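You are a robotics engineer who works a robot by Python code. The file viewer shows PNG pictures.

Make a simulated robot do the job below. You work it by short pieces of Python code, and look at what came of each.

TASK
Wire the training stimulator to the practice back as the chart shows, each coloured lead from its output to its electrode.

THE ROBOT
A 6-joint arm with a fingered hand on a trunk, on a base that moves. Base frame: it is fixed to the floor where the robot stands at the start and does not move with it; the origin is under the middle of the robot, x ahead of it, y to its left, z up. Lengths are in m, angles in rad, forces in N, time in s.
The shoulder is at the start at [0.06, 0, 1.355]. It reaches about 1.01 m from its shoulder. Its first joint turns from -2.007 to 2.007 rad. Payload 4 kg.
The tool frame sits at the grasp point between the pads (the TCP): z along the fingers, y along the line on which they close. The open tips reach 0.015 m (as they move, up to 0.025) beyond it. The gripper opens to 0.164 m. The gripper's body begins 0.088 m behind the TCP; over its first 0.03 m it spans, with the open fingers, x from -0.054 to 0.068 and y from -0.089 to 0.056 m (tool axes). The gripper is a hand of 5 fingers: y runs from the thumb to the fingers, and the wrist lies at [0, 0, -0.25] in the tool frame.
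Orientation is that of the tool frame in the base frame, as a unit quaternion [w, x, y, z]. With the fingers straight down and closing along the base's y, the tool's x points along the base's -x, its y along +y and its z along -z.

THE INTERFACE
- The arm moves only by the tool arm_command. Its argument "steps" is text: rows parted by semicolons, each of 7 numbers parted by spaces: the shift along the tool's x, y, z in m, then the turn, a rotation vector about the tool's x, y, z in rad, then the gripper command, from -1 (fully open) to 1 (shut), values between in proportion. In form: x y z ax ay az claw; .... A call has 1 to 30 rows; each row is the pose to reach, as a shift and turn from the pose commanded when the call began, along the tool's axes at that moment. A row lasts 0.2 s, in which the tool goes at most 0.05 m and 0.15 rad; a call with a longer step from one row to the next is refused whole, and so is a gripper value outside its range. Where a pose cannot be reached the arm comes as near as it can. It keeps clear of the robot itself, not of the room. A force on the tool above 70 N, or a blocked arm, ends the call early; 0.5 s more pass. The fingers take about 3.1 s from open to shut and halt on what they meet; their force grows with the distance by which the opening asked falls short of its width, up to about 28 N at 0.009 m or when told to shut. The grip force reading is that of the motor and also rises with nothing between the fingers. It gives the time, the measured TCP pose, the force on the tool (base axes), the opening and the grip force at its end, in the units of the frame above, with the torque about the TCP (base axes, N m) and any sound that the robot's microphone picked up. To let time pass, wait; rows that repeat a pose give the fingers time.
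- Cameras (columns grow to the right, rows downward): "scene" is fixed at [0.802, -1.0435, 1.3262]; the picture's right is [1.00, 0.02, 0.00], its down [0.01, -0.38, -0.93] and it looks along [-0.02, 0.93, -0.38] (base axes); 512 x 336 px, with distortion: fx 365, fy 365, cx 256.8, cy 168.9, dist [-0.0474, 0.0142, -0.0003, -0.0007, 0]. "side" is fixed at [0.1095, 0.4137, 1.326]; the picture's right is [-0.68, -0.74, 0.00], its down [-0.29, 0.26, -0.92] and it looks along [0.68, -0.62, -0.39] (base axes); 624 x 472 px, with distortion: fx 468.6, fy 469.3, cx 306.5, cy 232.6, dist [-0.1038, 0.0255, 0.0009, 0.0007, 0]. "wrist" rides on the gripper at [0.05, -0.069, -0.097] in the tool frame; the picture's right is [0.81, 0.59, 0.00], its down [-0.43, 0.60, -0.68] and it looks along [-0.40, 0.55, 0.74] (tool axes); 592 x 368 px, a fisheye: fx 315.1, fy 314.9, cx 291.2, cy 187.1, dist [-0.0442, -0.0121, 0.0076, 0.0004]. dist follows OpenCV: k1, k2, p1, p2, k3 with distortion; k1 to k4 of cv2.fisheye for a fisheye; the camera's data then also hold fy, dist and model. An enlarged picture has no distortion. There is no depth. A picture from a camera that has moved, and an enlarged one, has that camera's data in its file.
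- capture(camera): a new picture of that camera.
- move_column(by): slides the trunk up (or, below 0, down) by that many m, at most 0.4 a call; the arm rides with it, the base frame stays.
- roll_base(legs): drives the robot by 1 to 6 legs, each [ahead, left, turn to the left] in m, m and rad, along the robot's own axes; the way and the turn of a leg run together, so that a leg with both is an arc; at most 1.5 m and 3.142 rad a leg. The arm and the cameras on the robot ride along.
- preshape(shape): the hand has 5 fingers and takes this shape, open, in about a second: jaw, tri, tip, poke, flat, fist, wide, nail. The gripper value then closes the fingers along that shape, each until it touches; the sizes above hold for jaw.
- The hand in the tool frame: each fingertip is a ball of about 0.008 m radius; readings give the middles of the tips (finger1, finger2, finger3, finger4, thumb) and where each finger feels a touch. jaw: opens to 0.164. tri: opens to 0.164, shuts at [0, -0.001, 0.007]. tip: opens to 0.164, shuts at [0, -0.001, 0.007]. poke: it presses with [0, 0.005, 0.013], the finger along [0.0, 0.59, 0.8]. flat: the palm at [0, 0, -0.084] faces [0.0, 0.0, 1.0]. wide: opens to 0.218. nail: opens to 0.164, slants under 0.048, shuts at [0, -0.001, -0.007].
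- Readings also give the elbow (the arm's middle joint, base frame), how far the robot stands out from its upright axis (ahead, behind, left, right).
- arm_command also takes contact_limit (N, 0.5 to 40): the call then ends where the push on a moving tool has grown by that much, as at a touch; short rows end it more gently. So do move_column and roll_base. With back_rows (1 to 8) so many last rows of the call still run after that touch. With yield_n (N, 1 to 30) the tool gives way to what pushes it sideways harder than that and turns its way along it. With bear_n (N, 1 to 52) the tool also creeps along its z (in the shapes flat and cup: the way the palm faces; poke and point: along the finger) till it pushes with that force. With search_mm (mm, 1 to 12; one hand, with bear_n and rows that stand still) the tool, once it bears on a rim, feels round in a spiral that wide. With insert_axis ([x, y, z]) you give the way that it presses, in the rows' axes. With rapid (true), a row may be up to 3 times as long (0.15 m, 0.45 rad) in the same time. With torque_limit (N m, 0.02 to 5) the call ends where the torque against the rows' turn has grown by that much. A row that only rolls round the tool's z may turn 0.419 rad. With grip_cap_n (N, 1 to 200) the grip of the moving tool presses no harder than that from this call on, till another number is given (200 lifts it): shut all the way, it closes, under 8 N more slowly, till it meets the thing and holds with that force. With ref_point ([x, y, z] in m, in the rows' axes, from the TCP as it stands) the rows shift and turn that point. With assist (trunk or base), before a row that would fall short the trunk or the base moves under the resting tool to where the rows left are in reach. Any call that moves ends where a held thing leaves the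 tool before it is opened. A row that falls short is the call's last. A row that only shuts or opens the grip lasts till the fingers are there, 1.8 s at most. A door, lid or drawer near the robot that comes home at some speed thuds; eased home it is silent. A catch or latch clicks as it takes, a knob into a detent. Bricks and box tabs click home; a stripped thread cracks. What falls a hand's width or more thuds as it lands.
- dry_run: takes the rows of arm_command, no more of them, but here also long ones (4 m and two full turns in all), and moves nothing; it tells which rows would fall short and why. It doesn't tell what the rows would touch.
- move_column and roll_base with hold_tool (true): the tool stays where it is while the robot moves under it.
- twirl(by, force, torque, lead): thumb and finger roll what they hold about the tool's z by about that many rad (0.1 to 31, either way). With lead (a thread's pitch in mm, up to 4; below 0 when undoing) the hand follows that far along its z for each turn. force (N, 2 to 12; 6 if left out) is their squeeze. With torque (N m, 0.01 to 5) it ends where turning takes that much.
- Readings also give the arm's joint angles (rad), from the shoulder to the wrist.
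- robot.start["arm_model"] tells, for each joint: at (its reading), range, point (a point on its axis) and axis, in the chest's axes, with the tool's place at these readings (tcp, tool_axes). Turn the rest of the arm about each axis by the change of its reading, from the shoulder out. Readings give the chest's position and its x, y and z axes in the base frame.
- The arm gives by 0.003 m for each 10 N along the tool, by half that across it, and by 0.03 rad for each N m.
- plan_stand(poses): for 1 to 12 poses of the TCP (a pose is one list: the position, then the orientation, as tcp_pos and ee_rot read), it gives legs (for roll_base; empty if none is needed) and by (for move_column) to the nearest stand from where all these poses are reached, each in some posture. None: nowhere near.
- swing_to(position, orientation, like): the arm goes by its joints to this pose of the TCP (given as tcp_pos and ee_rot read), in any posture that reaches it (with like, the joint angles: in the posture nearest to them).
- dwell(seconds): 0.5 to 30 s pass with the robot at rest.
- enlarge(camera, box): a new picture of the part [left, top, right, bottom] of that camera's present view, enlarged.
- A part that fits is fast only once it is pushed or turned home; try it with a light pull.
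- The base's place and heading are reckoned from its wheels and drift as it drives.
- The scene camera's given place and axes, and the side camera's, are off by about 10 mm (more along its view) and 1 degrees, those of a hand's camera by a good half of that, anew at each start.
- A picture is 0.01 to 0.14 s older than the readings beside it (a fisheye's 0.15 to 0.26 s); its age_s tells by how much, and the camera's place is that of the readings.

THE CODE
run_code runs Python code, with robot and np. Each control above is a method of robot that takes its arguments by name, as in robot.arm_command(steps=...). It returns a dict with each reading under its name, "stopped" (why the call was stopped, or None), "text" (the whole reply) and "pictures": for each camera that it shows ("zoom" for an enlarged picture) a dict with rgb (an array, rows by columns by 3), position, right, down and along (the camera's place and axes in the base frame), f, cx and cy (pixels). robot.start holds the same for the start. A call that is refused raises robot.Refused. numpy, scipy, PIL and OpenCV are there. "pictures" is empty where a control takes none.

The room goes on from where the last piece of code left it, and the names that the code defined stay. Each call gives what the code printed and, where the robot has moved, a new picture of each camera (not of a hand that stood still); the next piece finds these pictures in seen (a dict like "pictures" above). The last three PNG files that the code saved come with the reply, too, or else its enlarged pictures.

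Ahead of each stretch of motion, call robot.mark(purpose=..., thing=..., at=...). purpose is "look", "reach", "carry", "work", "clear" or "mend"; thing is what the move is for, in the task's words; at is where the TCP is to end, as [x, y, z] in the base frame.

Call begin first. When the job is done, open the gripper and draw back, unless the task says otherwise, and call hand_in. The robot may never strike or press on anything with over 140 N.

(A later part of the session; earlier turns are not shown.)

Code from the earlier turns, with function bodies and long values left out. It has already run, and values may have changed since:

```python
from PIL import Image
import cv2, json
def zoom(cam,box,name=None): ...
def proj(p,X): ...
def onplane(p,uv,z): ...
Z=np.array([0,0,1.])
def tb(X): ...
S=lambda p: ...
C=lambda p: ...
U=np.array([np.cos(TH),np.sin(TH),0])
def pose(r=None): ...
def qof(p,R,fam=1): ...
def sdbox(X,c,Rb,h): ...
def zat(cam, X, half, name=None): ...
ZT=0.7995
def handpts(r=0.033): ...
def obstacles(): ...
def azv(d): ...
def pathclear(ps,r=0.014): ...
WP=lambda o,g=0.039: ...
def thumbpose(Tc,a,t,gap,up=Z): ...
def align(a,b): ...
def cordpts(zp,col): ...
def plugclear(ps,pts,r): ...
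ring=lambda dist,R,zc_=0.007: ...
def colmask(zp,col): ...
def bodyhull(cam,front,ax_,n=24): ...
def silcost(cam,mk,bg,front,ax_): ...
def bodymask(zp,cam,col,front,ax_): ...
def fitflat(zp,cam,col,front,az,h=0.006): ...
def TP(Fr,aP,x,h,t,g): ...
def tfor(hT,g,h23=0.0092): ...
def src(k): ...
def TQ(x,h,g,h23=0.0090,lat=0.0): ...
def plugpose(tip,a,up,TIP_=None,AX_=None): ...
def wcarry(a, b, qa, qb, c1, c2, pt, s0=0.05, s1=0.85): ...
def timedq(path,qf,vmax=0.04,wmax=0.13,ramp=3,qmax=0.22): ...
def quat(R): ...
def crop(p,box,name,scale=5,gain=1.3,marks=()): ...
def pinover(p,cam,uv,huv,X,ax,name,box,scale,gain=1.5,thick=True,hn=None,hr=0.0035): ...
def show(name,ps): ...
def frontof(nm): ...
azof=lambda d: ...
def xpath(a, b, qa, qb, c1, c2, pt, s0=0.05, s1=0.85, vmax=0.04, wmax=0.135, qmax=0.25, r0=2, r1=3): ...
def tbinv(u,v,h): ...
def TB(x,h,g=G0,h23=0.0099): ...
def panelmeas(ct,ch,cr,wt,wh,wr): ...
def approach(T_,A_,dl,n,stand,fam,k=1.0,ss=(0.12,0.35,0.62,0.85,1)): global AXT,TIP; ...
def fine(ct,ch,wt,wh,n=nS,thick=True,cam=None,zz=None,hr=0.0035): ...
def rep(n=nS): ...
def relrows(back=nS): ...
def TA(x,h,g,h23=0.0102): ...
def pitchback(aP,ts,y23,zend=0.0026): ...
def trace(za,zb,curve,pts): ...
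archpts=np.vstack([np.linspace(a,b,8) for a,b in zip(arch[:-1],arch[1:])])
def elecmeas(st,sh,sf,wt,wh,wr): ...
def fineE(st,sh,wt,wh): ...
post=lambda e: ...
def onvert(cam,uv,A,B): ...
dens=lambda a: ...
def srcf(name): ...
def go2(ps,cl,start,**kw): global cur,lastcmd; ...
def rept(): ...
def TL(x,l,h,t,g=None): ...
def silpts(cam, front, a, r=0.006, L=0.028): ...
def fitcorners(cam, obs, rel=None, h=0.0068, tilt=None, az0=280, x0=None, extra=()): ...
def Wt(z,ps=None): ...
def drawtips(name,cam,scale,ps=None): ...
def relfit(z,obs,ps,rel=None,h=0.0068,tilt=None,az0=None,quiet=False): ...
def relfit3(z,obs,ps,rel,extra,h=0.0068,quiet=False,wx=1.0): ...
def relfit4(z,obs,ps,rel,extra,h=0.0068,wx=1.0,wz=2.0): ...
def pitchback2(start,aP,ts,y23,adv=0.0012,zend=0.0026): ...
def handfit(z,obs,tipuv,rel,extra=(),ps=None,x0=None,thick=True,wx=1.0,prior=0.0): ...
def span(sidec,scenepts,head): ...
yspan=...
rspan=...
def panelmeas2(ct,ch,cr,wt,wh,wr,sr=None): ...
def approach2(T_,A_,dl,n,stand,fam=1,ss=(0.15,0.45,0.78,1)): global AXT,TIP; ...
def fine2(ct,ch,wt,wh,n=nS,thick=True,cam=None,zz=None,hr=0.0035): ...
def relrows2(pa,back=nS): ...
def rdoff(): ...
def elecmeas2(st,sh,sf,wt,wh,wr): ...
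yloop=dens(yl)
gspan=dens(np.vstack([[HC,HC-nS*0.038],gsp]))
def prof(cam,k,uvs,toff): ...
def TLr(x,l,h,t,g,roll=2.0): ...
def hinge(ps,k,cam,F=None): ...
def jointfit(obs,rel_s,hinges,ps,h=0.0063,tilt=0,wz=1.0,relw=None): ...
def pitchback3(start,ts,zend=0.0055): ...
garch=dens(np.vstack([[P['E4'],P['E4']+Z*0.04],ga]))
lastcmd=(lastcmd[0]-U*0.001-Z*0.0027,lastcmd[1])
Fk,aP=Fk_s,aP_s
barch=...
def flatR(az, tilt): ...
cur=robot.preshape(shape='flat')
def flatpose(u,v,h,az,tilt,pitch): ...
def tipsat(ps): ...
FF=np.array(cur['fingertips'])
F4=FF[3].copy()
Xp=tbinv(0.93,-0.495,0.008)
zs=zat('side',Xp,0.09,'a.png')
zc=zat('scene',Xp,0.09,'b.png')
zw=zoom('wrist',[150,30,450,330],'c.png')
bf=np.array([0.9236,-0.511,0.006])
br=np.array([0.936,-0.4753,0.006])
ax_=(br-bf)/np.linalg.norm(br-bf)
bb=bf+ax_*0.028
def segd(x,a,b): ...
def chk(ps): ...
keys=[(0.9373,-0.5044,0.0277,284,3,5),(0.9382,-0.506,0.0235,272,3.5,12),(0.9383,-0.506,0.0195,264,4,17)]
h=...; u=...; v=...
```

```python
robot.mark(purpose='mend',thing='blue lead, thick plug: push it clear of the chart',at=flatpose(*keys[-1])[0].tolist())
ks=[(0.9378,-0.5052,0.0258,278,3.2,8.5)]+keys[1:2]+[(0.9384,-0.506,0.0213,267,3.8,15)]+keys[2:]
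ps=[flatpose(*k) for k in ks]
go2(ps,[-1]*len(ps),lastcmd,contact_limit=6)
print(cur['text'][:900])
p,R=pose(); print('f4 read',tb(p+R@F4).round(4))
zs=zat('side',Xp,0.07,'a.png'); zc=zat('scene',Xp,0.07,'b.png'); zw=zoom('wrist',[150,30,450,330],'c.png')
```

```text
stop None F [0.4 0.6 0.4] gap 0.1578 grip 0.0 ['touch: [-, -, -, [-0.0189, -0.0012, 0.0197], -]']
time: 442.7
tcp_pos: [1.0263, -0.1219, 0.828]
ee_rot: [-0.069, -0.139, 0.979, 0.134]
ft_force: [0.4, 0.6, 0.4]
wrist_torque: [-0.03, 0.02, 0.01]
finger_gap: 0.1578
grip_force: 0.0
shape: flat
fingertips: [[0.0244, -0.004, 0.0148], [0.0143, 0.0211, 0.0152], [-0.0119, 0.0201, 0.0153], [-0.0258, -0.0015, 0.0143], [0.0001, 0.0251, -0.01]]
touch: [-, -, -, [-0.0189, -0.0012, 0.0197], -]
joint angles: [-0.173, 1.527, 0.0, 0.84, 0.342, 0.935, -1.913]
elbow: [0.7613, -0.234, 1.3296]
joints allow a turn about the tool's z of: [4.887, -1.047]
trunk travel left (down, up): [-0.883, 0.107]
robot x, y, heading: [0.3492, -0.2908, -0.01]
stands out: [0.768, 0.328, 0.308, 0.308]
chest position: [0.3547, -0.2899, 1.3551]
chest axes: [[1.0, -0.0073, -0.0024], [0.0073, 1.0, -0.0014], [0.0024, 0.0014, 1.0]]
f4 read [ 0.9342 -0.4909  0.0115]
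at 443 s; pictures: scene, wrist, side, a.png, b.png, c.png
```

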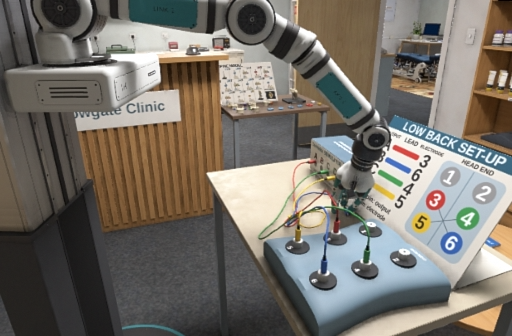

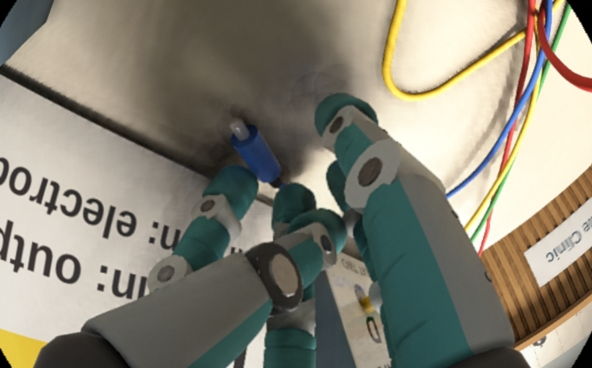

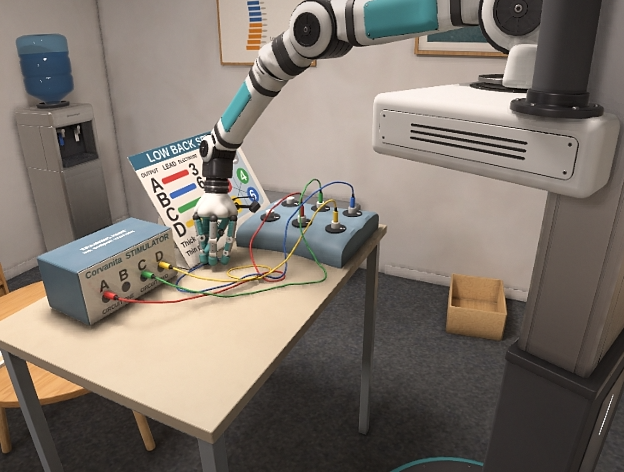

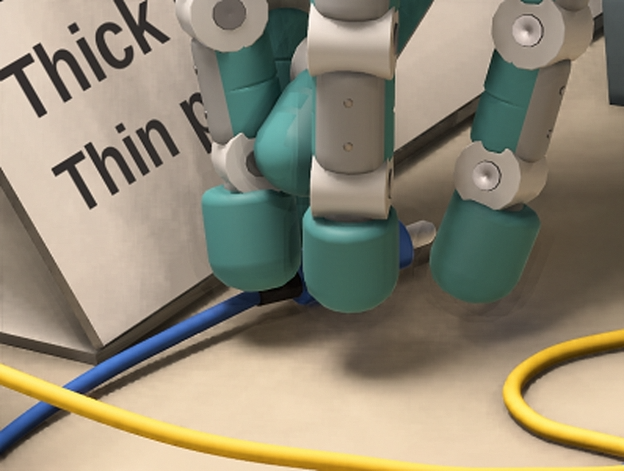

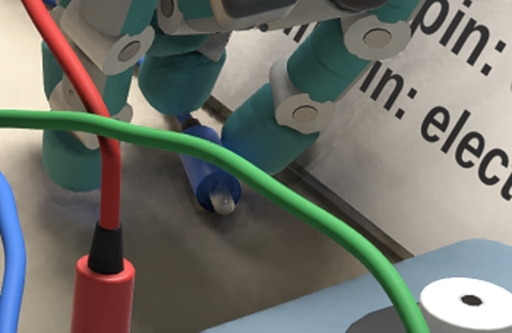

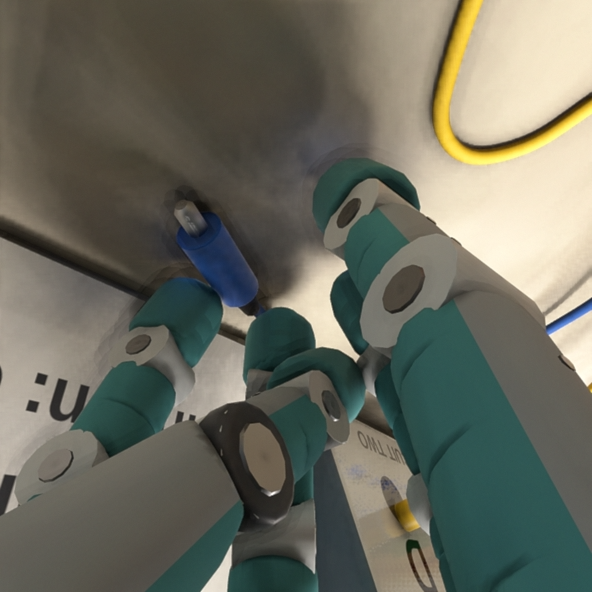

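```python
print(srcf('onplane')); print(srcf('drawplug'))
cw=Wt(zw,lastcmd)
for n,uv,h in [('tip',(183,208),0.006),('front',(199,232),0.006),('rear',(243,297),0.006),('relief',(262,312),0.006)]:
    print(n,tb(onplane(cw,uv,ZT+h)).round(4))
cs=S(zs); cc=C(zc)
print('side tip',tb(onplane(cs,(432,231),ZT+0.006)).round(4),'relief end',tb(onplane(cs,(258,297),ZT+0.005)).round(4))
print('scene tip',tb(onplane(cc,(225,206),ZT+0.006)).round(4),'front',tb(onplane(cc,(219,194),ZT+0.006)).round(4))
print(tipsat(lastcmd))
zs2=zat('side',tbinv(0.89,-0.44,0.0),0.2,'a.png')
```

```text
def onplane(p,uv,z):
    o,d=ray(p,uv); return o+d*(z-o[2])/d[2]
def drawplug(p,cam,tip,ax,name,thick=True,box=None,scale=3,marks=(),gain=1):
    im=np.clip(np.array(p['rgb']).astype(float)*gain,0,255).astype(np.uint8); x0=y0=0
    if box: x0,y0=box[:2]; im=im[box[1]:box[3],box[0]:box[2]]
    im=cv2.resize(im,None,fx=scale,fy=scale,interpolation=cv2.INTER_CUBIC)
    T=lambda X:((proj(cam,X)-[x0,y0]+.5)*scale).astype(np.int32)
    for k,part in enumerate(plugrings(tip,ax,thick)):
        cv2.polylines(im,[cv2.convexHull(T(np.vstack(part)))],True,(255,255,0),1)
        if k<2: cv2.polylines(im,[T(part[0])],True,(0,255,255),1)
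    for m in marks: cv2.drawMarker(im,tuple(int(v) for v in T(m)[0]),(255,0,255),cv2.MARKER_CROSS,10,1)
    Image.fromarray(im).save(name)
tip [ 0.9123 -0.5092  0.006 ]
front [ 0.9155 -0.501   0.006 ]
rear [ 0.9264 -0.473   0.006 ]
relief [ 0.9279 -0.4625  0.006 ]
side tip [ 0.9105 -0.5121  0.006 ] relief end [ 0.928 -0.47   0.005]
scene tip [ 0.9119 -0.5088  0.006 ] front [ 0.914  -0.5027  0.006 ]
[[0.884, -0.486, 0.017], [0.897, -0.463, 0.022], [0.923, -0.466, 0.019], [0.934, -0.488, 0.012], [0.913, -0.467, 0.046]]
at 443 s; pictures: a.png
```

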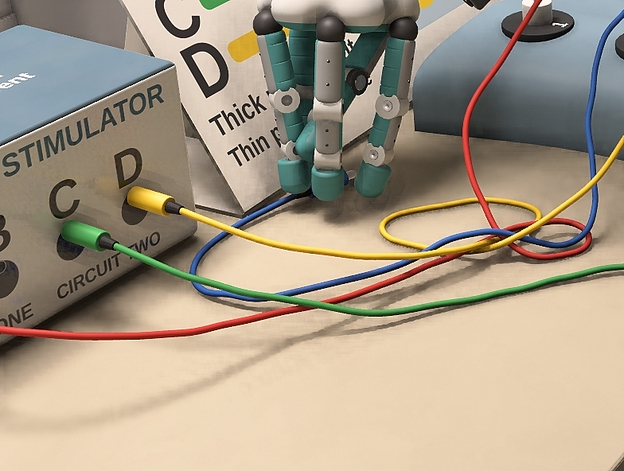

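```python
ks=[(0.9343-0.0145*s,-0.4885-0.0035*s,0.0125,264,4+2*s,17) for s in (0.15,0.4,0.7,0.9,1.0)]
ps=[flatpose(*k) for k in ks]
robot.mark(purpose='mend',thing='blue lead, thick plug: push it clear of the chart',at=ps[-1][0].tolist())
go2(ps,[-1]*len(ps),lastcmd,contact_limit=5)
p,R=pose(); print('f4 read',tb(p+R@F4).round(4),tipsat(lastcmd))
Xp=tbinv(0.91,-0.48,0.008)
zs=zat('side',Xp,0.09,'a.png'); zc=zat('scene',Xp,0.07,'b.png'); zw=zoom('wrist',[150,30,450,330],'c.png')
```

```text
stop None F [ 0.9 -0.3  0.9] gap 0.1578 grip 0.1 []
f4 read [ 0.9198 -0.4908  0.0124] [[0.87, -0.49, 0.018], [0.882, -0.466, 0.024], [0.908, -0.469, 0.02], [0.92, -0.492, 0.012], [0.899, -0.471, 0.047]]
at 444 s; pictures: scene, wrist, side, a.png, b.png, c.png
```

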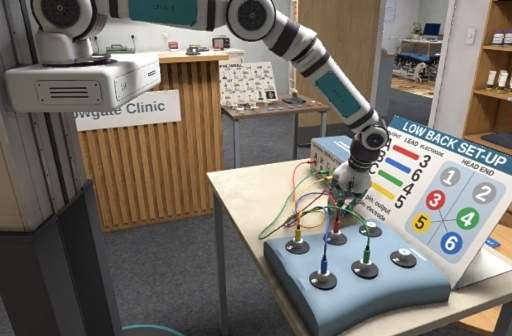

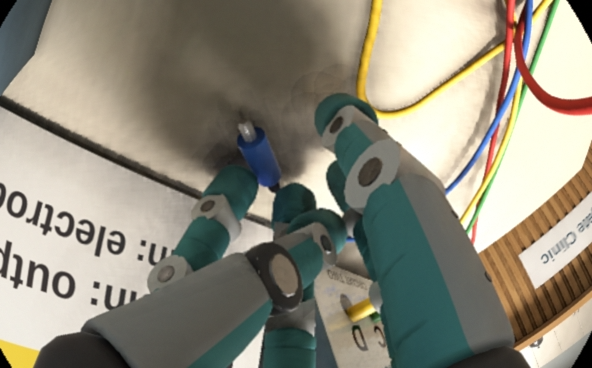

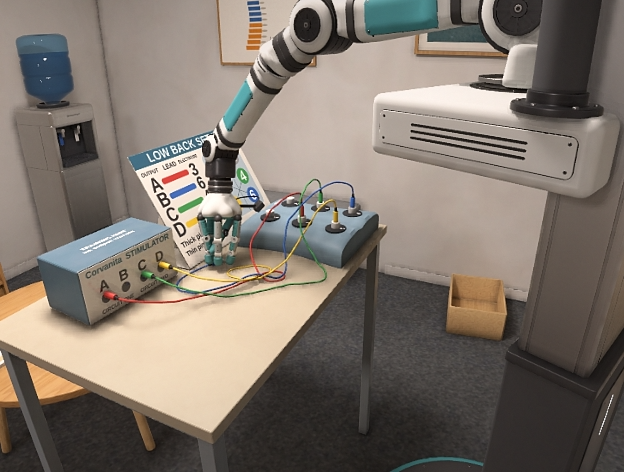

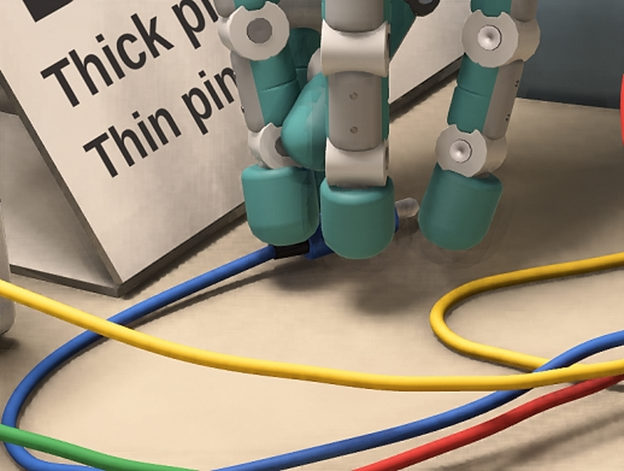

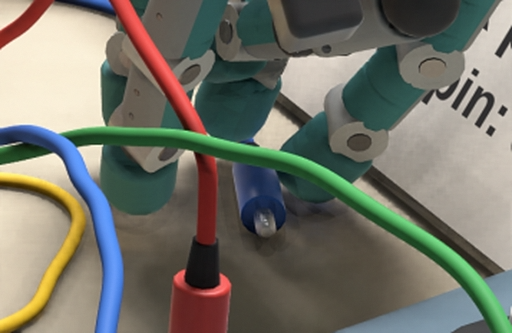

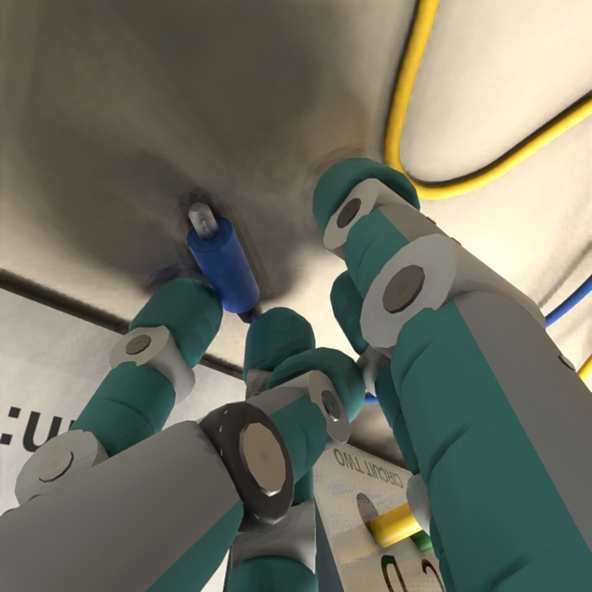

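```python
cw=Wt(zw,lastcmd)
for n,uv,h in [('tip',(199,212),0.006),('front',(210,235),0.006),('rear',(241,302),0.006)]:
    print(n,tb(onplane(cw,uv,ZT+h)).round(4))
cs=S(zs); cc=C(zc)
print('side tip',tb(onplane(cs,(416,207),ZT+0.006)).round(4),'relief end',tb(onplane(cs,(273,251),ZT+0.005)).round(4))
print('scene tip',tb(onplane(cc,(266,227),ZT+0.006)).round(4),'front',tb(onplane(cc,(263,215),ZT+0.006)).round(4))
for uv in [(273,251),(200,284),(120,320),(50,365),(12,415),(35,455)]: print(tb(onplane(cs,uv,ZT+0.0025)).round(4))
for n in ['TL','pitchback3','pathclear','plugclear','obstacles','handpts','fingerpts']: print(srcf(n))
```

```text
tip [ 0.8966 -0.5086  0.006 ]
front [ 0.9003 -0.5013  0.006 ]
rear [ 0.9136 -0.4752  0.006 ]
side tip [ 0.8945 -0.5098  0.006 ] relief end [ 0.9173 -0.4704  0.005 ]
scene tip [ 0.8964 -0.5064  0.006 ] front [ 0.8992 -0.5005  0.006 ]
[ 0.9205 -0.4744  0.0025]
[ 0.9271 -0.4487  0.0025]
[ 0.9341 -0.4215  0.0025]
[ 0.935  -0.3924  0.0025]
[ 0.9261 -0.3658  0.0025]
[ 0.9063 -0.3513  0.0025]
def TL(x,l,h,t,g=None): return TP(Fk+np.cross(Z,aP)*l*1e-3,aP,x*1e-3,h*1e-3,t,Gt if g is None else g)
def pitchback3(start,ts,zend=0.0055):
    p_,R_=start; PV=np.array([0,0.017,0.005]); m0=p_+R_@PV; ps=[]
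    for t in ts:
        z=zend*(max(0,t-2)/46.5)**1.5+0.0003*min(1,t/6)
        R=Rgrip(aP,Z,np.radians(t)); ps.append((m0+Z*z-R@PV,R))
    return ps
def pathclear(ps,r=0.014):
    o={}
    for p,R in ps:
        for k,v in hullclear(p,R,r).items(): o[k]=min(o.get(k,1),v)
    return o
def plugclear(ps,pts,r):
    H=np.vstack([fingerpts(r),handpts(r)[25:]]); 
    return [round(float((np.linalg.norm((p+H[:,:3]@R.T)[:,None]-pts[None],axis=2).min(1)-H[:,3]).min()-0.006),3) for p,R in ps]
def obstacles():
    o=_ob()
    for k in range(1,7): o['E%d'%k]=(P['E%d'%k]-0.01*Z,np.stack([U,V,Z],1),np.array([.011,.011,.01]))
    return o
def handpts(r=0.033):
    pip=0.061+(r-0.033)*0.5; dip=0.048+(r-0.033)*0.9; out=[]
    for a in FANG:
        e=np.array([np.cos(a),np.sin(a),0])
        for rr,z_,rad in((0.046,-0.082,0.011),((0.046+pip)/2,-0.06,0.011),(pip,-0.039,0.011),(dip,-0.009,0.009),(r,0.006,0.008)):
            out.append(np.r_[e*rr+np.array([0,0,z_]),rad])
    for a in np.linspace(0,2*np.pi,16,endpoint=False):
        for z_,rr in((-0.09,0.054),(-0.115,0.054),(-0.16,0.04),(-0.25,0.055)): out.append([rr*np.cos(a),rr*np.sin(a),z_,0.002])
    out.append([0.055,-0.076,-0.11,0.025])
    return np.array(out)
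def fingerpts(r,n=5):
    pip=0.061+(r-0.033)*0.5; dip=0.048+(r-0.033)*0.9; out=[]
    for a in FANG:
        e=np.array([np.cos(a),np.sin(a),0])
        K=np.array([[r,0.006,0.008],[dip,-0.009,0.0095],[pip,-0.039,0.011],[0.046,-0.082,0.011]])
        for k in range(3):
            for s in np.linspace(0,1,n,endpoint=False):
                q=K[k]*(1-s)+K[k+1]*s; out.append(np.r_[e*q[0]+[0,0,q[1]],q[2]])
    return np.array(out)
at 444 s; pictures: none, as the robot has not moved
```

```python
print(srcf('TP')); print(srcf('Rgrip'))
def testlie(u,v,az,verbose=True):
    global Fk,aP
    Fk=tbinv(u,v,0.0); aP=azv(az)
    ps=[TL(10.5,0,23,5.5),TL(12.1,0,11,3.2)]
    ps+=pitchback3(ps[-1],(8,21,35,48.5))
    ps.append((ps[-1][0]+Z*0.024,ps[-1][1]))
    qs=[qof(p,R,1) for p,R in ps]
    print((u,v,az),pathclear(ps,0.022),'y',min(plugclear(ps,yspan,0.022)),'g',min(plugclear(ps,gspan,0.022)),'r',min(plugclear(ps,rspan,0.022)),'loop',min(plugclear(ps,yloop,0.022)),'ra',min(plugclear(ps,archpts,0.022)),'reach',[q is not None for q in qs].count(False), None if qs[-1] is None else qs[-1].round(2))
print('Fk h',tb(Fk))
hF=tb(Fk)[2]
for u in (0.90,0.885):
    for az in (235,245,255,265,275,290):
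        testlie(u,-0.50,az)
```

```text
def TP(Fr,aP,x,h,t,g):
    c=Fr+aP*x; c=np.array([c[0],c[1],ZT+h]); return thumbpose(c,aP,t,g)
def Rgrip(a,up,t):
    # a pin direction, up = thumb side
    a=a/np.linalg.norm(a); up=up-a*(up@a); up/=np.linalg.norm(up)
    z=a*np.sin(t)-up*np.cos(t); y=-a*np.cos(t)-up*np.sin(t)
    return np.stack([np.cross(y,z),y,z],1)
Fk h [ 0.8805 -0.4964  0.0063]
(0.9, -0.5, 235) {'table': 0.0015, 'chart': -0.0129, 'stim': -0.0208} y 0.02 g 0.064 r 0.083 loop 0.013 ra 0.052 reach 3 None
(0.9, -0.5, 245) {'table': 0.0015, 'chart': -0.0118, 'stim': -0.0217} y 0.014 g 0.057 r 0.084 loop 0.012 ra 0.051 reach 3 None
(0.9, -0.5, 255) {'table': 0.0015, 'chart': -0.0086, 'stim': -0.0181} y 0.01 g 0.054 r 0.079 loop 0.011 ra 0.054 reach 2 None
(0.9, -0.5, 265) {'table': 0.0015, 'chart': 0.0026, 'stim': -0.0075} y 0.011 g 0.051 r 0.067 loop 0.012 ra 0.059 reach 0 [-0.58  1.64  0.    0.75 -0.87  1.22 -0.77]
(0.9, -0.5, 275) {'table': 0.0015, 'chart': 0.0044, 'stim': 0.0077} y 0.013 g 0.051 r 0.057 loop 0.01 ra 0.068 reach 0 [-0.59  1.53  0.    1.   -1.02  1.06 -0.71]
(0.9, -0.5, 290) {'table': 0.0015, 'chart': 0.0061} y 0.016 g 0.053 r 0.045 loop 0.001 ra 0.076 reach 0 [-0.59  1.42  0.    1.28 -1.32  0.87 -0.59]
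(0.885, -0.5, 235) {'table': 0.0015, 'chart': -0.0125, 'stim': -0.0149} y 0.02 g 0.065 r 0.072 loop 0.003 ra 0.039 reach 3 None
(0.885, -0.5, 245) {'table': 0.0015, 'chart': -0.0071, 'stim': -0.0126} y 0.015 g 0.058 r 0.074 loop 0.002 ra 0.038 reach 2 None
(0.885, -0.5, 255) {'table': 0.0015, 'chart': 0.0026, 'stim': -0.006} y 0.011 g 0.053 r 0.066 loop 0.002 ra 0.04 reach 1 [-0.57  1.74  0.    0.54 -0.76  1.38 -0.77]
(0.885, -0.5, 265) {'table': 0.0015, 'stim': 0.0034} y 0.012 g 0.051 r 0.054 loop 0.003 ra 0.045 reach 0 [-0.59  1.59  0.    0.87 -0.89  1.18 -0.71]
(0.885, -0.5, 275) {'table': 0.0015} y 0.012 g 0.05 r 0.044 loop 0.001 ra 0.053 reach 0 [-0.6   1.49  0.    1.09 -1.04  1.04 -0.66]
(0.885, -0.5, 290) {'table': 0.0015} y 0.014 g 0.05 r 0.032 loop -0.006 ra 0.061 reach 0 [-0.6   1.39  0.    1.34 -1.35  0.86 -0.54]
at 444 s; pictures: none, as the robot has not moved
```

```python
def flatpts():
    out=[]
    for f in FF[:4]:
        e=np.r_[f[:2]/np.linalg.norm(f[:2]),0]; b=e*0.046+np.array([0,0,-0.082])
        for s in np.linspace(0,1,10): out.append(np.r_[f*(1-s)+b*s,0.011+0.003*min(1,3*s)])
    return np.array(out)
FP=flatpts()
def flatclear(ps,pts):
    return round(float((np.linalg.norm((ps[0]+FP[:,:3]@ps[1].T)[:,None]-pts[None],axis=2).min(1)-FP[:,3]).min()-0.002),4)
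print(np.array([tb(x) for x in yspan[::max(1,len(yspan)//10)]]).round(3))
print(np.array([tb(x) for x in yloop[::max(1,len(yloop)//10)]]).round(3))
ob=obstacles()
def hand2(ps):
    H=handpts(0.02)[25:]; X=ps[0]+H[:,:3]@ps[1].T
    return {k:round(float((sdbox(X,*ob[k])-H[:,3]).min()),4) for k in('chart','stim')}
ks=[(0.9198,-0.492,0.0125,264,6,17),(0.926,-0.486,0.0128,264,5,17),(0.931,-0.474,0.0128,266,4,16),(0.9345,-0.460,0.0128,268,4,15),(0.925,-0.456,0.0125,270,6,13),(0.91,-0.453,0.0125,274,9,11),(0.893,-0.452,0.0125,278,13,9)]
for k in ks:
    ps=flatpose(*k); q=qof(*ps,1)
    print(k,tipsat(ps)[:3],'y',flatclear(ps,yspan),'loop',flatclear(ps,yloop),hand2(ps),q is not None)
```

```text
[[ 0.955 -0.353  0.054]
 [ 0.931 -0.351  0.054]
 [ 0.923 -0.352  0.052]
 [ 0.912 -0.353  0.05 ]
 [ 0.892 -0.355  0.048]
 [ 0.868 -0.36   0.041]
 [ 0.846 -0.369  0.036]
 [ 0.825 -0.38   0.031]
 [ 0.806 -0.394  0.026]
 [ 0.789 -0.414  0.021]
 [ 0.781 -0.431  0.017]]
[[ 0.807 -0.448  0.005]
 [ 0.825 -0.449  0.003]
 [ 0.829 -0.475  0.016]
 [ 0.853 -0.461  0.002]
 [ 0.858 -0.471  0.   ]
 [ 0.853 -0.486  0.002]
 [ 0.856 -0.477 -0.014]
 [ 0.825 -0.516  0.001]
 [ 0.83  -0.491 -0.022]
 [ 0.793 -0.526  0.002]
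 [ 0.778 -0.523  0.003]]
(0.9198, -0.492, 0.0125, 264, 6, 17) [[0.87, -0.49, 0.018], [0.882, -0.466, 0.024], [0.908, -0.469, 0.02]] y 0.0909 loop 0.0104 {'chart': 0.0344, 'stim': 0.0735} True
(0.926, -0.486, 0.0128, 264, 5, 17) [[0.876, -0.484, 0.018], [0.888, -0.46, 0.023], [0.914, -0.463, 0.02]] y 0.0883 loop 0.0137 {'chart': 0.031, 'stim': 0.0666} True
(0.931, -0.474, 0.0128, 266, 4, 16) [[0.881, -0.473, 0.016], [0.892, -0.449, 0.022], [0.918, -0.451, 0.019]] y 0.0791 loop 0.015 {'chart': 0.0289, 'stim': 0.053} True
(0.9345, -0.46, 0.0128, 268, 4, 15) [[0.884, -0.461, 0.016], [0.895, -0.436, 0.021], [0.921, -0.438, 0.019]] y 0.0667 loop 0.0194 {'chart': 0.0263, 'stim': 0.0376} True
(0.925, -0.456, 0.0125, 270, 6, 13) [[0.875, -0.459, 0.017], [0.885, -0.434, 0.021], [0.911, -0.434, 0.018]] y 0.0614 loop 0.0134 {'chart': 0.0312, 'stim': 0.0346} True
(0.91, -0.453, 0.0125, 274, 9, 11) [[0.86, -0.459, 0.019], [0.869, -0.434, 0.022], [0.894, -0.432, 0.018]] y 0.0554 loop 0.006 {'chart': 0.0394, 'stim': 0.0343} True
(0.893, -0.452, 0.0125, 278, 13, 9) [[0.844, -0.462, 0.022], [0.851, -0.436, 0.024], [0.876, -0.432, 0.019]] y 0.0472 loop 0.0019 {'chart': 0.0469, 'stim': 0.0383} True
at 444 s; pictures: none, as the robot has not moved
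```

```python
ks=[(0.9225,-0.490,0.0132,264,5.5,17),(0.9265,-0.4855,0.0142,264,5,17),(0.9295,-0.480,0.0145,265,4.5,16.5),(0.932,-0.474,0.0145,266,4,16),(0.934,-0.467,0.0138,267,4,15.5),(0.9345,-0.461,0.0128,268,4,15),
    (0.931,-0.4585,0.0124,269,4.7,14.5),(0.926,-0.4565,0.0123,270,6,13.5),(0.921,-0.455,0.0123,271,7,12.8),(0.916,-0.454,0.0123,272.5,8,12),(0.911,-0.4533,0.0123,274,9,11.3),(0.907,-0.453,0.0123,275,10,11)]
ps=[flatpose(*k) for k in ks]
robot.mark(purpose='mend',thing='blue lead, thick plug: turn it clear of the chart',at=ps[-1][0].tolist())
go2(ps,[-1]*len(ps),lastcmd,contact_limit=5)
p,R=pose(); print('f4 read',tb(p+R@F4).round(4),tipsat(lastcmd))
Xp=tbinv(0.90,-0.47,0.008)
zs=zat('side',Xp,0.09,'a.png'); zc=zat('scene',Xp,0.07,'b.png'); zw=zoom('wrist',[150,30,450,330],'c.png')
```

```text
stop None F [-0.1  0.5  0.1] gap 0.1578 grip 0.2 []
f4 read [ 0.9046 -0.454   0.0125] [[0.858, -0.46, 0.019], [0.865, -0.435, 0.023], [0.891, -0.432, 0.018], [0.907, -0.453, 0.012], [0.883, -0.434, 0.046]]
at 447 s; pictures: scene, wrist, side, a.png, b.png, c.png
```

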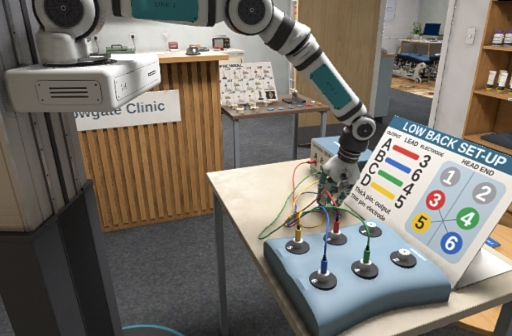

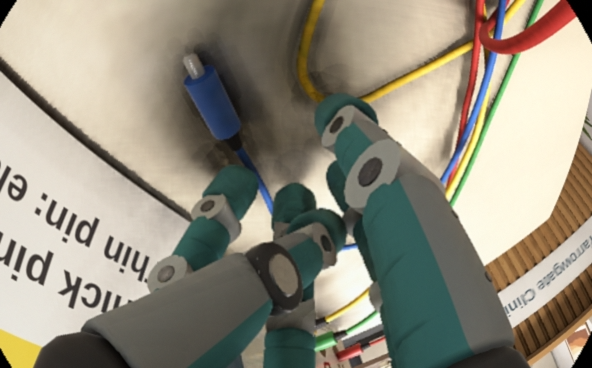

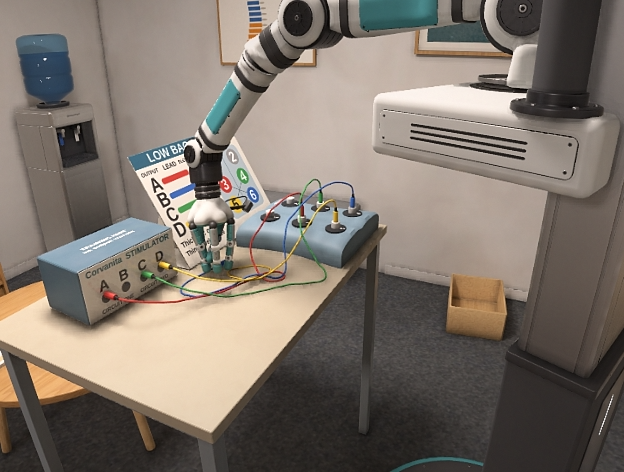

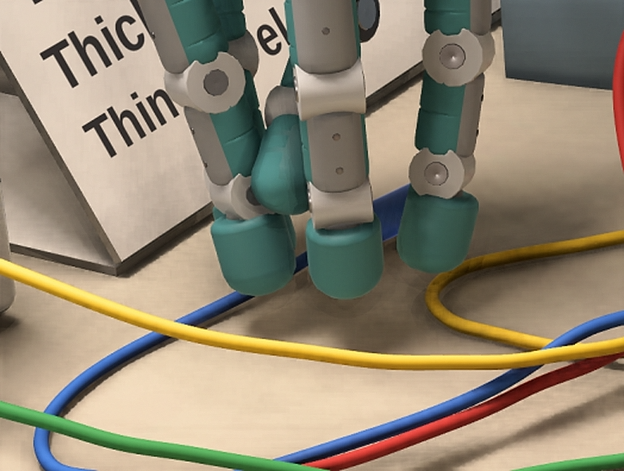

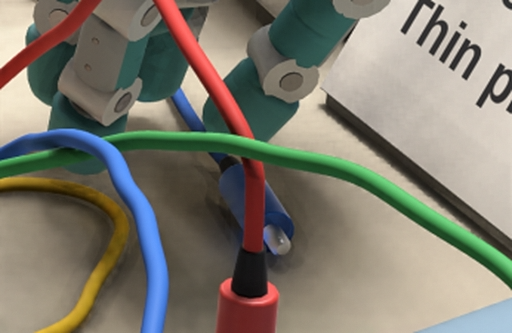

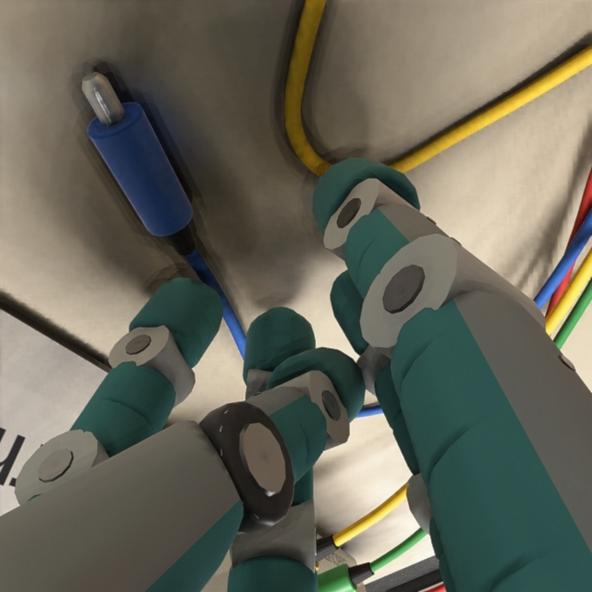

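```python
cw=Wt(zw,lastcmd); o={}
for n,uv,h in [('tip',(92,79),0.006),('front',(114,121),0.006),('rear',(171,221),0.006),('relief',(188,252),0.006),('cord',(228,315),0.004)]:
    o[n]=onplane(cw,uv,ZT+h); print(n,tb(o[n]).round(4))
print('az',azof(o['front']-o['rear']),azof(o['tip']-o['relief']))
cs=S(zs); cc=C(zc)
print('scene tip',tb(onplane(cc,(283,245),ZT+0.006)).round(4),'front',tb(onplane(cc,(273,232),ZT+0.006)).round(4))
for uv in [(240,296),(180,326),(110,364),(60,405),(42,440),(55,466)]: print(tb(onplane(cs,uv,ZT+0.0025)).round(4))
print('yellow',[tb(onplane(cw,uv,ZT+0.002)).round(3).tolist() for uv in [(314,5),(297,80),(294,125),(315,163),(400,168),(500,105)]])
```

```text
tip [ 0.8863 -0.5109  0.006 ]
front [ 0.8887 -0.5023  0.006 ]
rear [ 0.895  -0.4755  0.006 ]
relief [ 0.8976 -0.4649  0.006 ]
cord [ 0.9038 -0.4357  0.004 ]
az 256.76405706319457 256.1725040501986
scene tip [ 0.8854 -0.5083  0.006 ] front [ 0.8866 -0.5014  0.006 ]
[ 0.9031 -0.4369  0.0025]
[ 0.9076 -0.4153  0.0025]
[ 0.9116 -0.3895  0.0025]
[ 0.9094 -0.3656  0.0025]
[ 0.9015 -0.3486  0.0025]
[ 0.8895 -0.3392  0.0025]
yellow [[0.842, -0.496, 0.002], [0.852, -0.485, 0.002], [0.858, -0.476, 0.002], [0.858, -0.464, 0.002], [0.839, -0.448, 0.002], [0.811, -0.449, 0.002]]
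at 447 s; pictures: none, as the robot has not moved
```

```python
ks=[(0.9095,-0.450,0.013,276,9.5,11),(0.9125,-0.444,0.0135,277,9,11),(0.9148,-0.437,0.0133,278,9,11),(0.9155,-0.432,0.0126,279,9,10.5),(0.912,-0.430,0.0123,280,9.5,10.5),(0.907,-0.429,0.0123,281,10,10),(0.902,-0.4285,0.0123,282,10,10),(0.897,-0.4285,0.0123,283,10,10),(0.892,-0.429,0.0123,284,10,10),(0.888,-0.4295,0.0123,285,10,10),(0.885,-0.430,0.0123,285,10,10)]
for k in ks:
    ps=flatpose(*k); q=qof(*ps,1)
    print(k,tipsat(ps)[:3],'y',flatclear(ps,yspan),'loop',flatclear(ps,yloop),hand2(ps),q is not None)
zs2=zat('side',tbinv(0.87,-0.41,0.0),0.13,'a.png')
```

```text
(0.9095, -0.45, 0.013, 276, 9.5, 11) [[0.86, -0.458, 0.019], [0.867, -0.432, 0.023], [0.893, -0.43, 0.019]] y 0.0537 loop 0.0065 {'chart': 0.0392, 'stim': 0.032} True
(0.9125, -0.444, 0.0135, 277, 9, 11) [[0.863, -0.453, 0.019], [0.87, -0.427, 0.023], [0.896, -0.424, 0.019]] y 0.0498 loop 0.0092 {'chart': 0.0376, 'stim': 0.0263} True
(0.9148, -0.437, 0.0133, 278, 9, 11) [[0.866, -0.447, 0.019], [0.872, -0.421, 0.023], [0.898, -0.417, 0.019]] y 0.0447 loop 0.0131 {'chart': 0.0353, 'stim': 0.02} True
(0.9155, -0.432, 0.0126, 279, 9, 10.5) [[0.867, -0.443, 0.018], [0.872, -0.416, 0.022], [0.898, -0.413, 0.018]] y 0.0406 loop 0.0156 {'chart': 0.0343, 'stim': 0.0164} True
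(0.912, -0.43, 0.0123, 280, 9.5, 10.5) [[0.863, -0.441, 0.018], [0.869, -0.415, 0.022], [0.894, -0.411, 0.018]] y 0.0382 loop 0.0149 {'chart': 0.0361, 'stim': 0.0185} True
(0.907, -0.429, 0.0123, 281, 10, 10) [[0.858, -0.441, 0.018], [0.863, -0.415, 0.022], [0.889, -0.41, 0.018]] y 0.0361 loop 0.0138 {'chart': 0.0394, 'stim': 0.0195} True
(0.902, -0.4285, 0.0123, 282, 10, 10) [[0.854, -0.442, 0.018], [0.858, -0.415, 0.022], [0.884, -0.41, 0.018]] y 0.0344 loop 0.0128 {'chart': 0.0436, 'stim': 0.0218} True
(0.897, -0.4285, 0.0123, 283, 10, 10) [[0.849, -0.443, 0.018], [0.853, -0.416, 0.022], [0.878, -0.41, 0.018]] y 0.0323 loop 0.0123 {'chart': 0.0478, 'stim': 0.0254} True
(0.892, -0.429, 0.0123, 284, 10, 10) [[0.844, -0.444, 0.018], [0.848, -0.417, 0.021], [0.873, -0.411, 0.018]] y 0.0302 loop 0.0113 {'chart': 0.0519, 'stim': 0.0298} True
(0.888, -0.4295, 0.0123, 285, 10, 10) [[0.84, -0.445, 0.018], [0.844, -0.419, 0.021], [0.869, -0.412, 0.018]] y 0.0287 loop 0.0079 {'chart': 0.0553, 'stim': 0.0337} True
(0.885, -0.43, 0.0123, 285, 10, 10) [[0.837, -0.446, 0.018], [0.841, -0.419, 0.021], [0.866, -0.413, 0.018]] y 0.0273 loop 0.0057 {'chart': 0.0579, 'stim': 0.0365} True
at 447 s; pictures: a.png
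```

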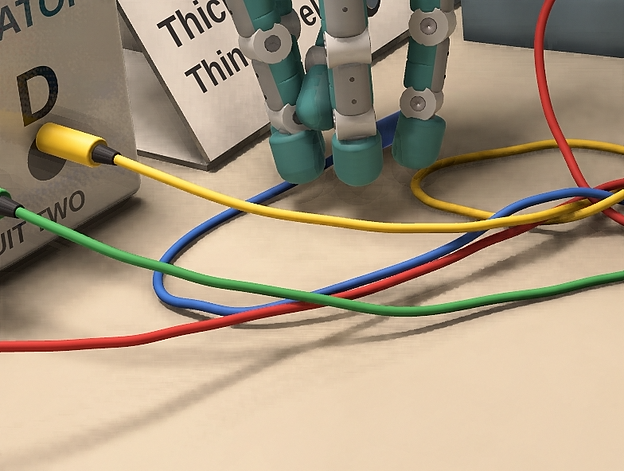

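```python
ps=[flatpose(*k) for k in ks]
robot.mark(purpose='mend',thing='blue lead, thick plug: turn it clear of the chart',at=ps[-1][0].tolist())
go2(ps,[-1]*len(ps),lastcmd,contact_limit=5)
p,R=pose(); print('f4 read',tb(p+R@F4).round(4),tipsat(lastcmd))
Xp=tbinv(0.885,-0.46,0.008)
zs=zat('side',Xp,0.11,'a.png'); zc=zat('scene',Xp,0.07,'b.png'); zw=zoom('wrist',[90,0,390,260],'c.png')
```

```text
stop None F [ 1.4 -0.1 -0.3] gap 0.1578 grip 0.1 []
f4 read [ 0.8875 -0.4302  0.0141] [[0.837, -0.446, 0.018], [0.841, -0.419, 0.021], [0.866, -0.413, 0.018], [0.885, -0.43, 0.012], [0.857, -0.416, 0.045]]
at 451 s; pictures: scene, wrist, side, a.png, b.png, c.png
```

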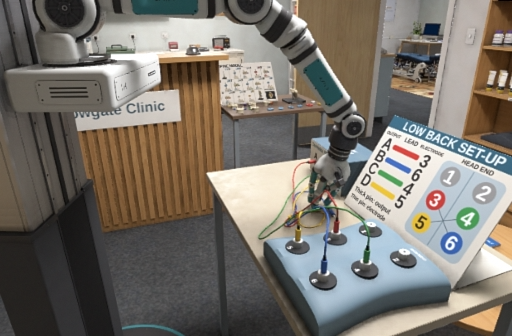

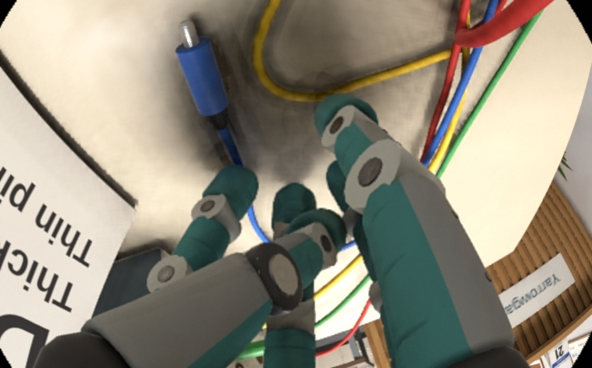

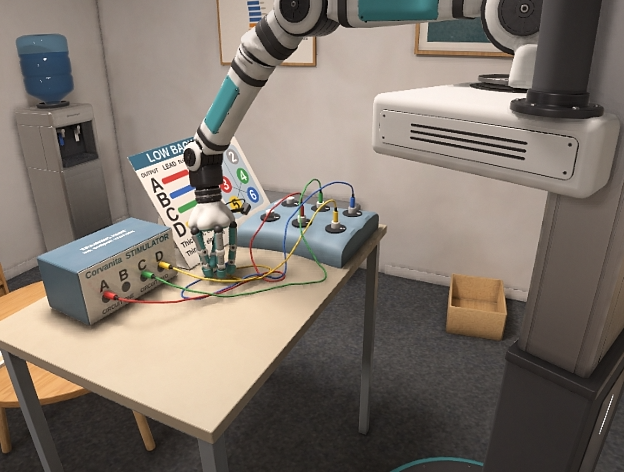

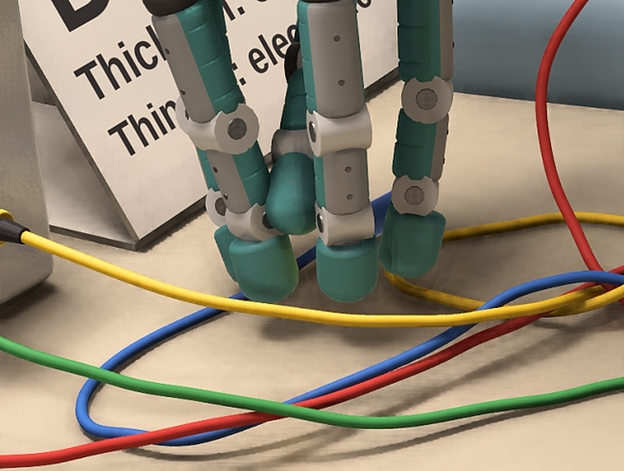

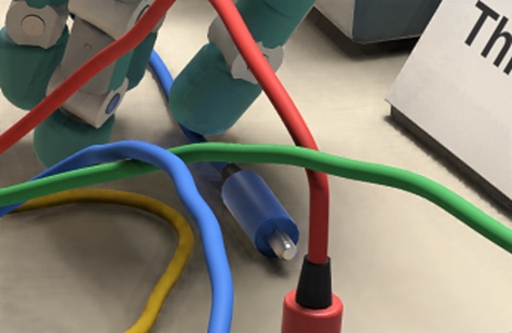

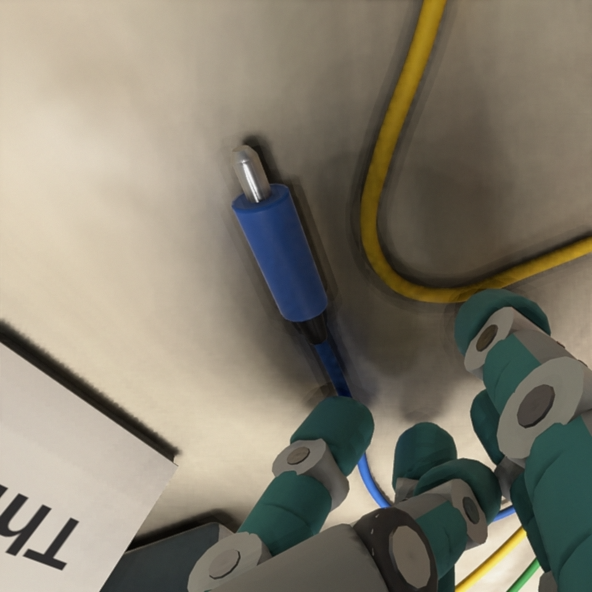

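```python
cw=Wt(zw,lastcmd); o={}
for n,uv,h in [('tip',(243,152),0.006),('front',(260,198),0.006),('rear',(304,307),0.006),('relief',(319,340),0.006),('cord',(343,392),0.003),('cord2',(363,462),0.002),('cord3',(385,505),0.002)]:
    o[n]=onplane(cw,uv,ZT+h); print(n,tb(o[n]).round(4))
print('az',azof(o['front']-o['rear']),azof(o['tip']-o['relief']))
cs=S(zs); cc=C(zc)
print('scene tip',tb(onplane(cc,(288,250),ZT+0.006)).round(4),'front',tb(onplane(cc,(277,237),ZT+0.006)).round(4))
for uv in [(240,298),(180,325),(120,362),(85,400),(85,422),(130,440),(200,438),(310,395),(420,348)]: print(tb(onplane(cs,uv,ZT+0.0025)).round(4))
print('yellow',[tb(onplane(cw,uv,ZT+0.002)).round(3).tolist() for uv in [(435,5),(400,110),(372,200),(375,255),(410,288),(460,295),(580,250)]])
rdoff()
for az in (262,266,270): testlie(0.878,-0.497,az)
```

```text
tip [ 0.8694 -0.5024  0.006 ]
front [ 0.8714 -0.494   0.006 ]
rear [ 0.8765 -0.4677  0.006 ]
relief [ 0.8782 -0.4571  0.006 ]
cord [ 0.8822 -0.4343  0.003 ]
cord2 [ 0.8923 -0.3977  0.002 ]
cord3 [ 0.8969 -0.3651  0.002 ]
az 258.8769951960875 259.0523406414431
scene tip [ 0.8725 -0.4998  0.006 ] front [ 0.8733 -0.4928  0.006 ]
[ 0.8876 -0.4191  0.0025]
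[ 0.8946 -0.3949  0.0025]
[ 0.8971 -0.366   0.0025]
[ 0.8915 -0.3413  0.0025]
[ 0.8824 -0.3302  0.0025]
[ 0.862  -0.3272  0.0025]
[ 0.8423 -0.3375  0.0025]
[ 0.8261 -0.3743  0.0025]
[ 0.8106 -0.4153  0.0025]
yellow [[0.826, -0.508, 0.002], [0.838, -0.496, 0.002], [0.85, -0.482, 0.002], [0.855, -0.47, 0.002], [0.85, -0.458, 0.002], [0.838, -0.449, 0.002], [0.803, -0.447, 0.002]]
reading-cmd [ 0.0025 -0.0001  0.0019] cam-cmd [ 0.0031 -0.0001  0.001 ]
(0.878, -0.497, 262) {'table': 0.0015, 'stim': 0.0052} y 0.012 g 0.049 r 0.05 loop -0.003 ra 0.037 reach 0 [-0.59  1.6   0.    0.84 -0.85  1.22 -0.7 ]
(0.878, -0.497, 266) {'table': 0.0015, 'stim': 0.0125} y 0.01 g 0.048 r 0.046 loop -0.003 ra 0.04 reach 0 [-0.59  1.56  0.    0.93 -0.9   1.16 -0.69]
(0.878, -0.497, 270) {'table': 0.0015} y 0.009 g 0.048 r 0.042 loop -0.002 ra 0.043 reach 0 [-0.6   1.52  0.    1.02 -0.97  1.1  -0.67]
at 451 s; pictures: none, as the robot has not moved
```

```python
yl=np.array([onplane(cw,uv,ZT+0.002) for uv in [(435,5),(418,58),(400,110),(384,155),(372,200),(369,230),(375,255),(390,275),(410,288),(435,295),(460,295),(520,275),(580,250)]])+U*0.003
yl=dens(yl) if False else np.vstack([a+(b-a)*s for a,b in zip(yl[:-1],yl[1:]) for s in np.linspace(0,1,4,endpoint=False)])
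print(srcf('thumbpose')); print(srcf('tipsW')); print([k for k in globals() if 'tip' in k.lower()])
for az in (255,259,263): testlie(0.8745,-0.494,az)
```

```text
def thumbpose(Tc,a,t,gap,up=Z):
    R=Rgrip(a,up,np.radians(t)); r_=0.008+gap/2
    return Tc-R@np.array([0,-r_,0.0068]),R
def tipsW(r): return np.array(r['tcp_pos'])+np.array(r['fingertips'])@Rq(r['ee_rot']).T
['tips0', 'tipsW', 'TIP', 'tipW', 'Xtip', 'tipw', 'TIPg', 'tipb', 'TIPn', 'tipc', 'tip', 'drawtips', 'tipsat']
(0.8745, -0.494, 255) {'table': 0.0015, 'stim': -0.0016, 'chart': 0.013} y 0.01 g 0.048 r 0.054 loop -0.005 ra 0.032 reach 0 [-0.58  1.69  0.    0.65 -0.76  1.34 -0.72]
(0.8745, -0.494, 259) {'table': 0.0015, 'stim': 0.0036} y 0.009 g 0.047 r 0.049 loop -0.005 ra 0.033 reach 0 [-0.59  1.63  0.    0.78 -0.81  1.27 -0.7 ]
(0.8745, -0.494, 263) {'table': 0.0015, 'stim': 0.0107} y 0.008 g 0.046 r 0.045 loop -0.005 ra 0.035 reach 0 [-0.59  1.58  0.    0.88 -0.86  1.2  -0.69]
at 451 s; pictures: none, as the robot has not moved
```

```python
bf=np.array([0.874,-0.4938,0.006]); br=np.array([0.881,-0.457,0.006]); ax_=(br-bf)/np.linalg.norm(br-bf); bb=bf+ax_*0.028; bt=bf-ax_*0.009
def flatpose1(u,v,h,az,tilt,pitch):
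    R=flatpose(u,v,h,az,tilt,pitch)[1]; return tbinv(u,v,h)-R@FF[0],R
HH=handpts(0.02)[25:]
def handcl(ps,pts):
    X=ps[0]+HH[:,:3]@ps[1].T
    return round(float((np.linalg.norm(X[:,None]-pts[None],axis=2).min(1)-HH[:,3]).min()-0.002),3)
def chk2(ps):
    T=[tb(ps[0]+ps[1]@f) for f in FF[:4]]
    return ' '.join('%s(%.3f,%.3f,%.4f) %.1f|'%(n,*t,min(segd(t,bf,bb)-0.016,segd(t,bb,br)-0.014,segd(t,bt,bf)-0.0127)*1e3) for n,t in zip(['f1','f2','f3','f4'],T))
print(tb(lastcmd[0]+lastcmd[1]@FF[0]))
k1=[(0.838,-0.448,0.023,284,8,10),(0.841,-0.456,0.029,283,4,11),(0.846,-0.470,0.031,281,0,12),(0.851,-0.485,0.029,279,-3,13),(0.854,-0.495,0.025,277,-5,14),(0.855,-0.498,0.021,276,-6,15),(0.855,-0.498,0.0125,276,-6,15),(0.872,-0.498,0.0125,276,-6,15)]
for k in k1:
    ps=flatpose1(*k); q=qof(*ps,1)
    print(k,chk2(ps),'\n    y',flatclear(ps,yspan),'loop',flatclear(ps,yl),'allc',flatclear(ps,archpts),handcl(ps,archpts),handcl(ps,garch),handcl(ps,barch),hand2(ps),q is not None)
zs2=zat('side',tbinv(0.84,-0.54,0.06),0.16,'a.png')
im=np.array(Image.open('a.png'))
for pts,col in((archpts,(255,0,255)),(garch,(0,255,255)),(barch,(255,255,0))):
    for uv in proj(S(zs2),pts): cv2.circle(im,(int(uv[0]),int(uv[1])),2,col,-1)
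Image.fromarray(im).save('a.png')
```

```text
[ 0.8374 -0.4457  0.0177]
(0.838, -0.448, 0.023, 284, 8, 10) f1(0.838,-0.448,0.0230) 32.2| f2(0.842,-0.421,0.0268) 43.0| f3(0.867,-0.416,0.0241) 33.3| f4(0.886,-0.433,0.0191) 13.4| 
    y 0.0304 loop 0.0081 allc 0.0788 0.069 0.099 0.086 {'chart': 0.0642, 'stim': 0.0402} True
(0.841, -0.456, 0.029, 283, 4, 11) f1(0.841,-0.456,0.0290) 29.8| f2(0.845,-0.430,0.0334) 38.8| f3(0.871,-0.424,0.0325) 29.2| f4(0.890,-0.443,0.0285) 13.9| 
    y 0.0392 loop 0.0147 allc 0.0763 0.06 0.09 0.078 {'chart': 0.073, 'stim': 0.0516} True
(0.846, -0.47, 0.031, 281, 0, 12) f1(0.846,-0.470,0.0310) 24.6| f2(0.851,-0.444,0.0361) 30.4| f3(0.877,-0.440,0.0369) 21.5| f4(0.895,-0.459,0.0337) 16.7| 
    y 0.0545 loop 0.0183 allc 0.0736 0.051 0.08 0.067 {'chart': 0.0782, 'stim': 0.0678} True
(0.851, -0.485, 0.029, 279, -3, 13) f1(0.851,-0.485,0.0290) 17.4| f2(0.857,-0.459,0.0349) 21.1| f3(0.883,-0.457,0.0368) 16.5| f4(0.900,-0.477,0.0340) 20.1| 
    y 0.0689 loop 0.014 allc 0.0685 0.044 0.071 0.058 {'chart': 0.0791, 'stim': 0.0806} True
(0.854, -0.495, 0.025, 277, -5, 14) f1(0.854,-0.495,0.0250) 11.6| f2(0.861,-0.470,0.0315) 14.8| f3(0.887,-0.468,0.0342) 13.3| f4(0.904,-0.489,0.0314) 21.9| 
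    y 0.0769 loop 0.0116 allc 0.0642 0.041 0.066 0.051 {'chart': 0.0786, 'stim': 0.0903} True
(0.855, -0.498, 0.021, 276, -6, 15) f1(0.855,-0.498,0.0210) 8.6| f2(0.862,-0.473,0.0281) 10.9| f3(0.888,-0.472,0.0311) 11.1| f4(0.905,-0.493,0.0282) 21.3| 
    y 0.0787 loop 0.0091 allc 0.0619 0.04 0.062 0.048 {'chart': 0.0776, 'stim': 0.0948} True
(0.855, -0.498, 0.0125, 276, -6, 15) f1(0.855,-0.498,0.0125) 4.5| f2(0.862,-0.473,0.0196) 4.4| f3(0.888,-0.472,0.0226) 3.4| f4(0.905,-0.493,0.0197) 16.9| 
    y 0.0764 loop 0.0025 allc 0.061 0.042 0.062 0.047 {'chart': 0.0734, 'stim': 0.0935} True
(0.872, -0.498, 0.0125, 276, -6, 15) f1(0.872,-0.498,0.0125) -8.0| f2(0.879,-0.473,0.0196) -2.3| f3(0.905,-0.472,0.0226) 15.5| f4(0.922,-0.493,0.0197) 32.6| 
    y 0.0908 loop 0.0135 allc 0.0779 0.058 0.079 0.064 {'chart': 0.0587, 'stim': 0.0855} True
at 452 s; pictures: a.png
```

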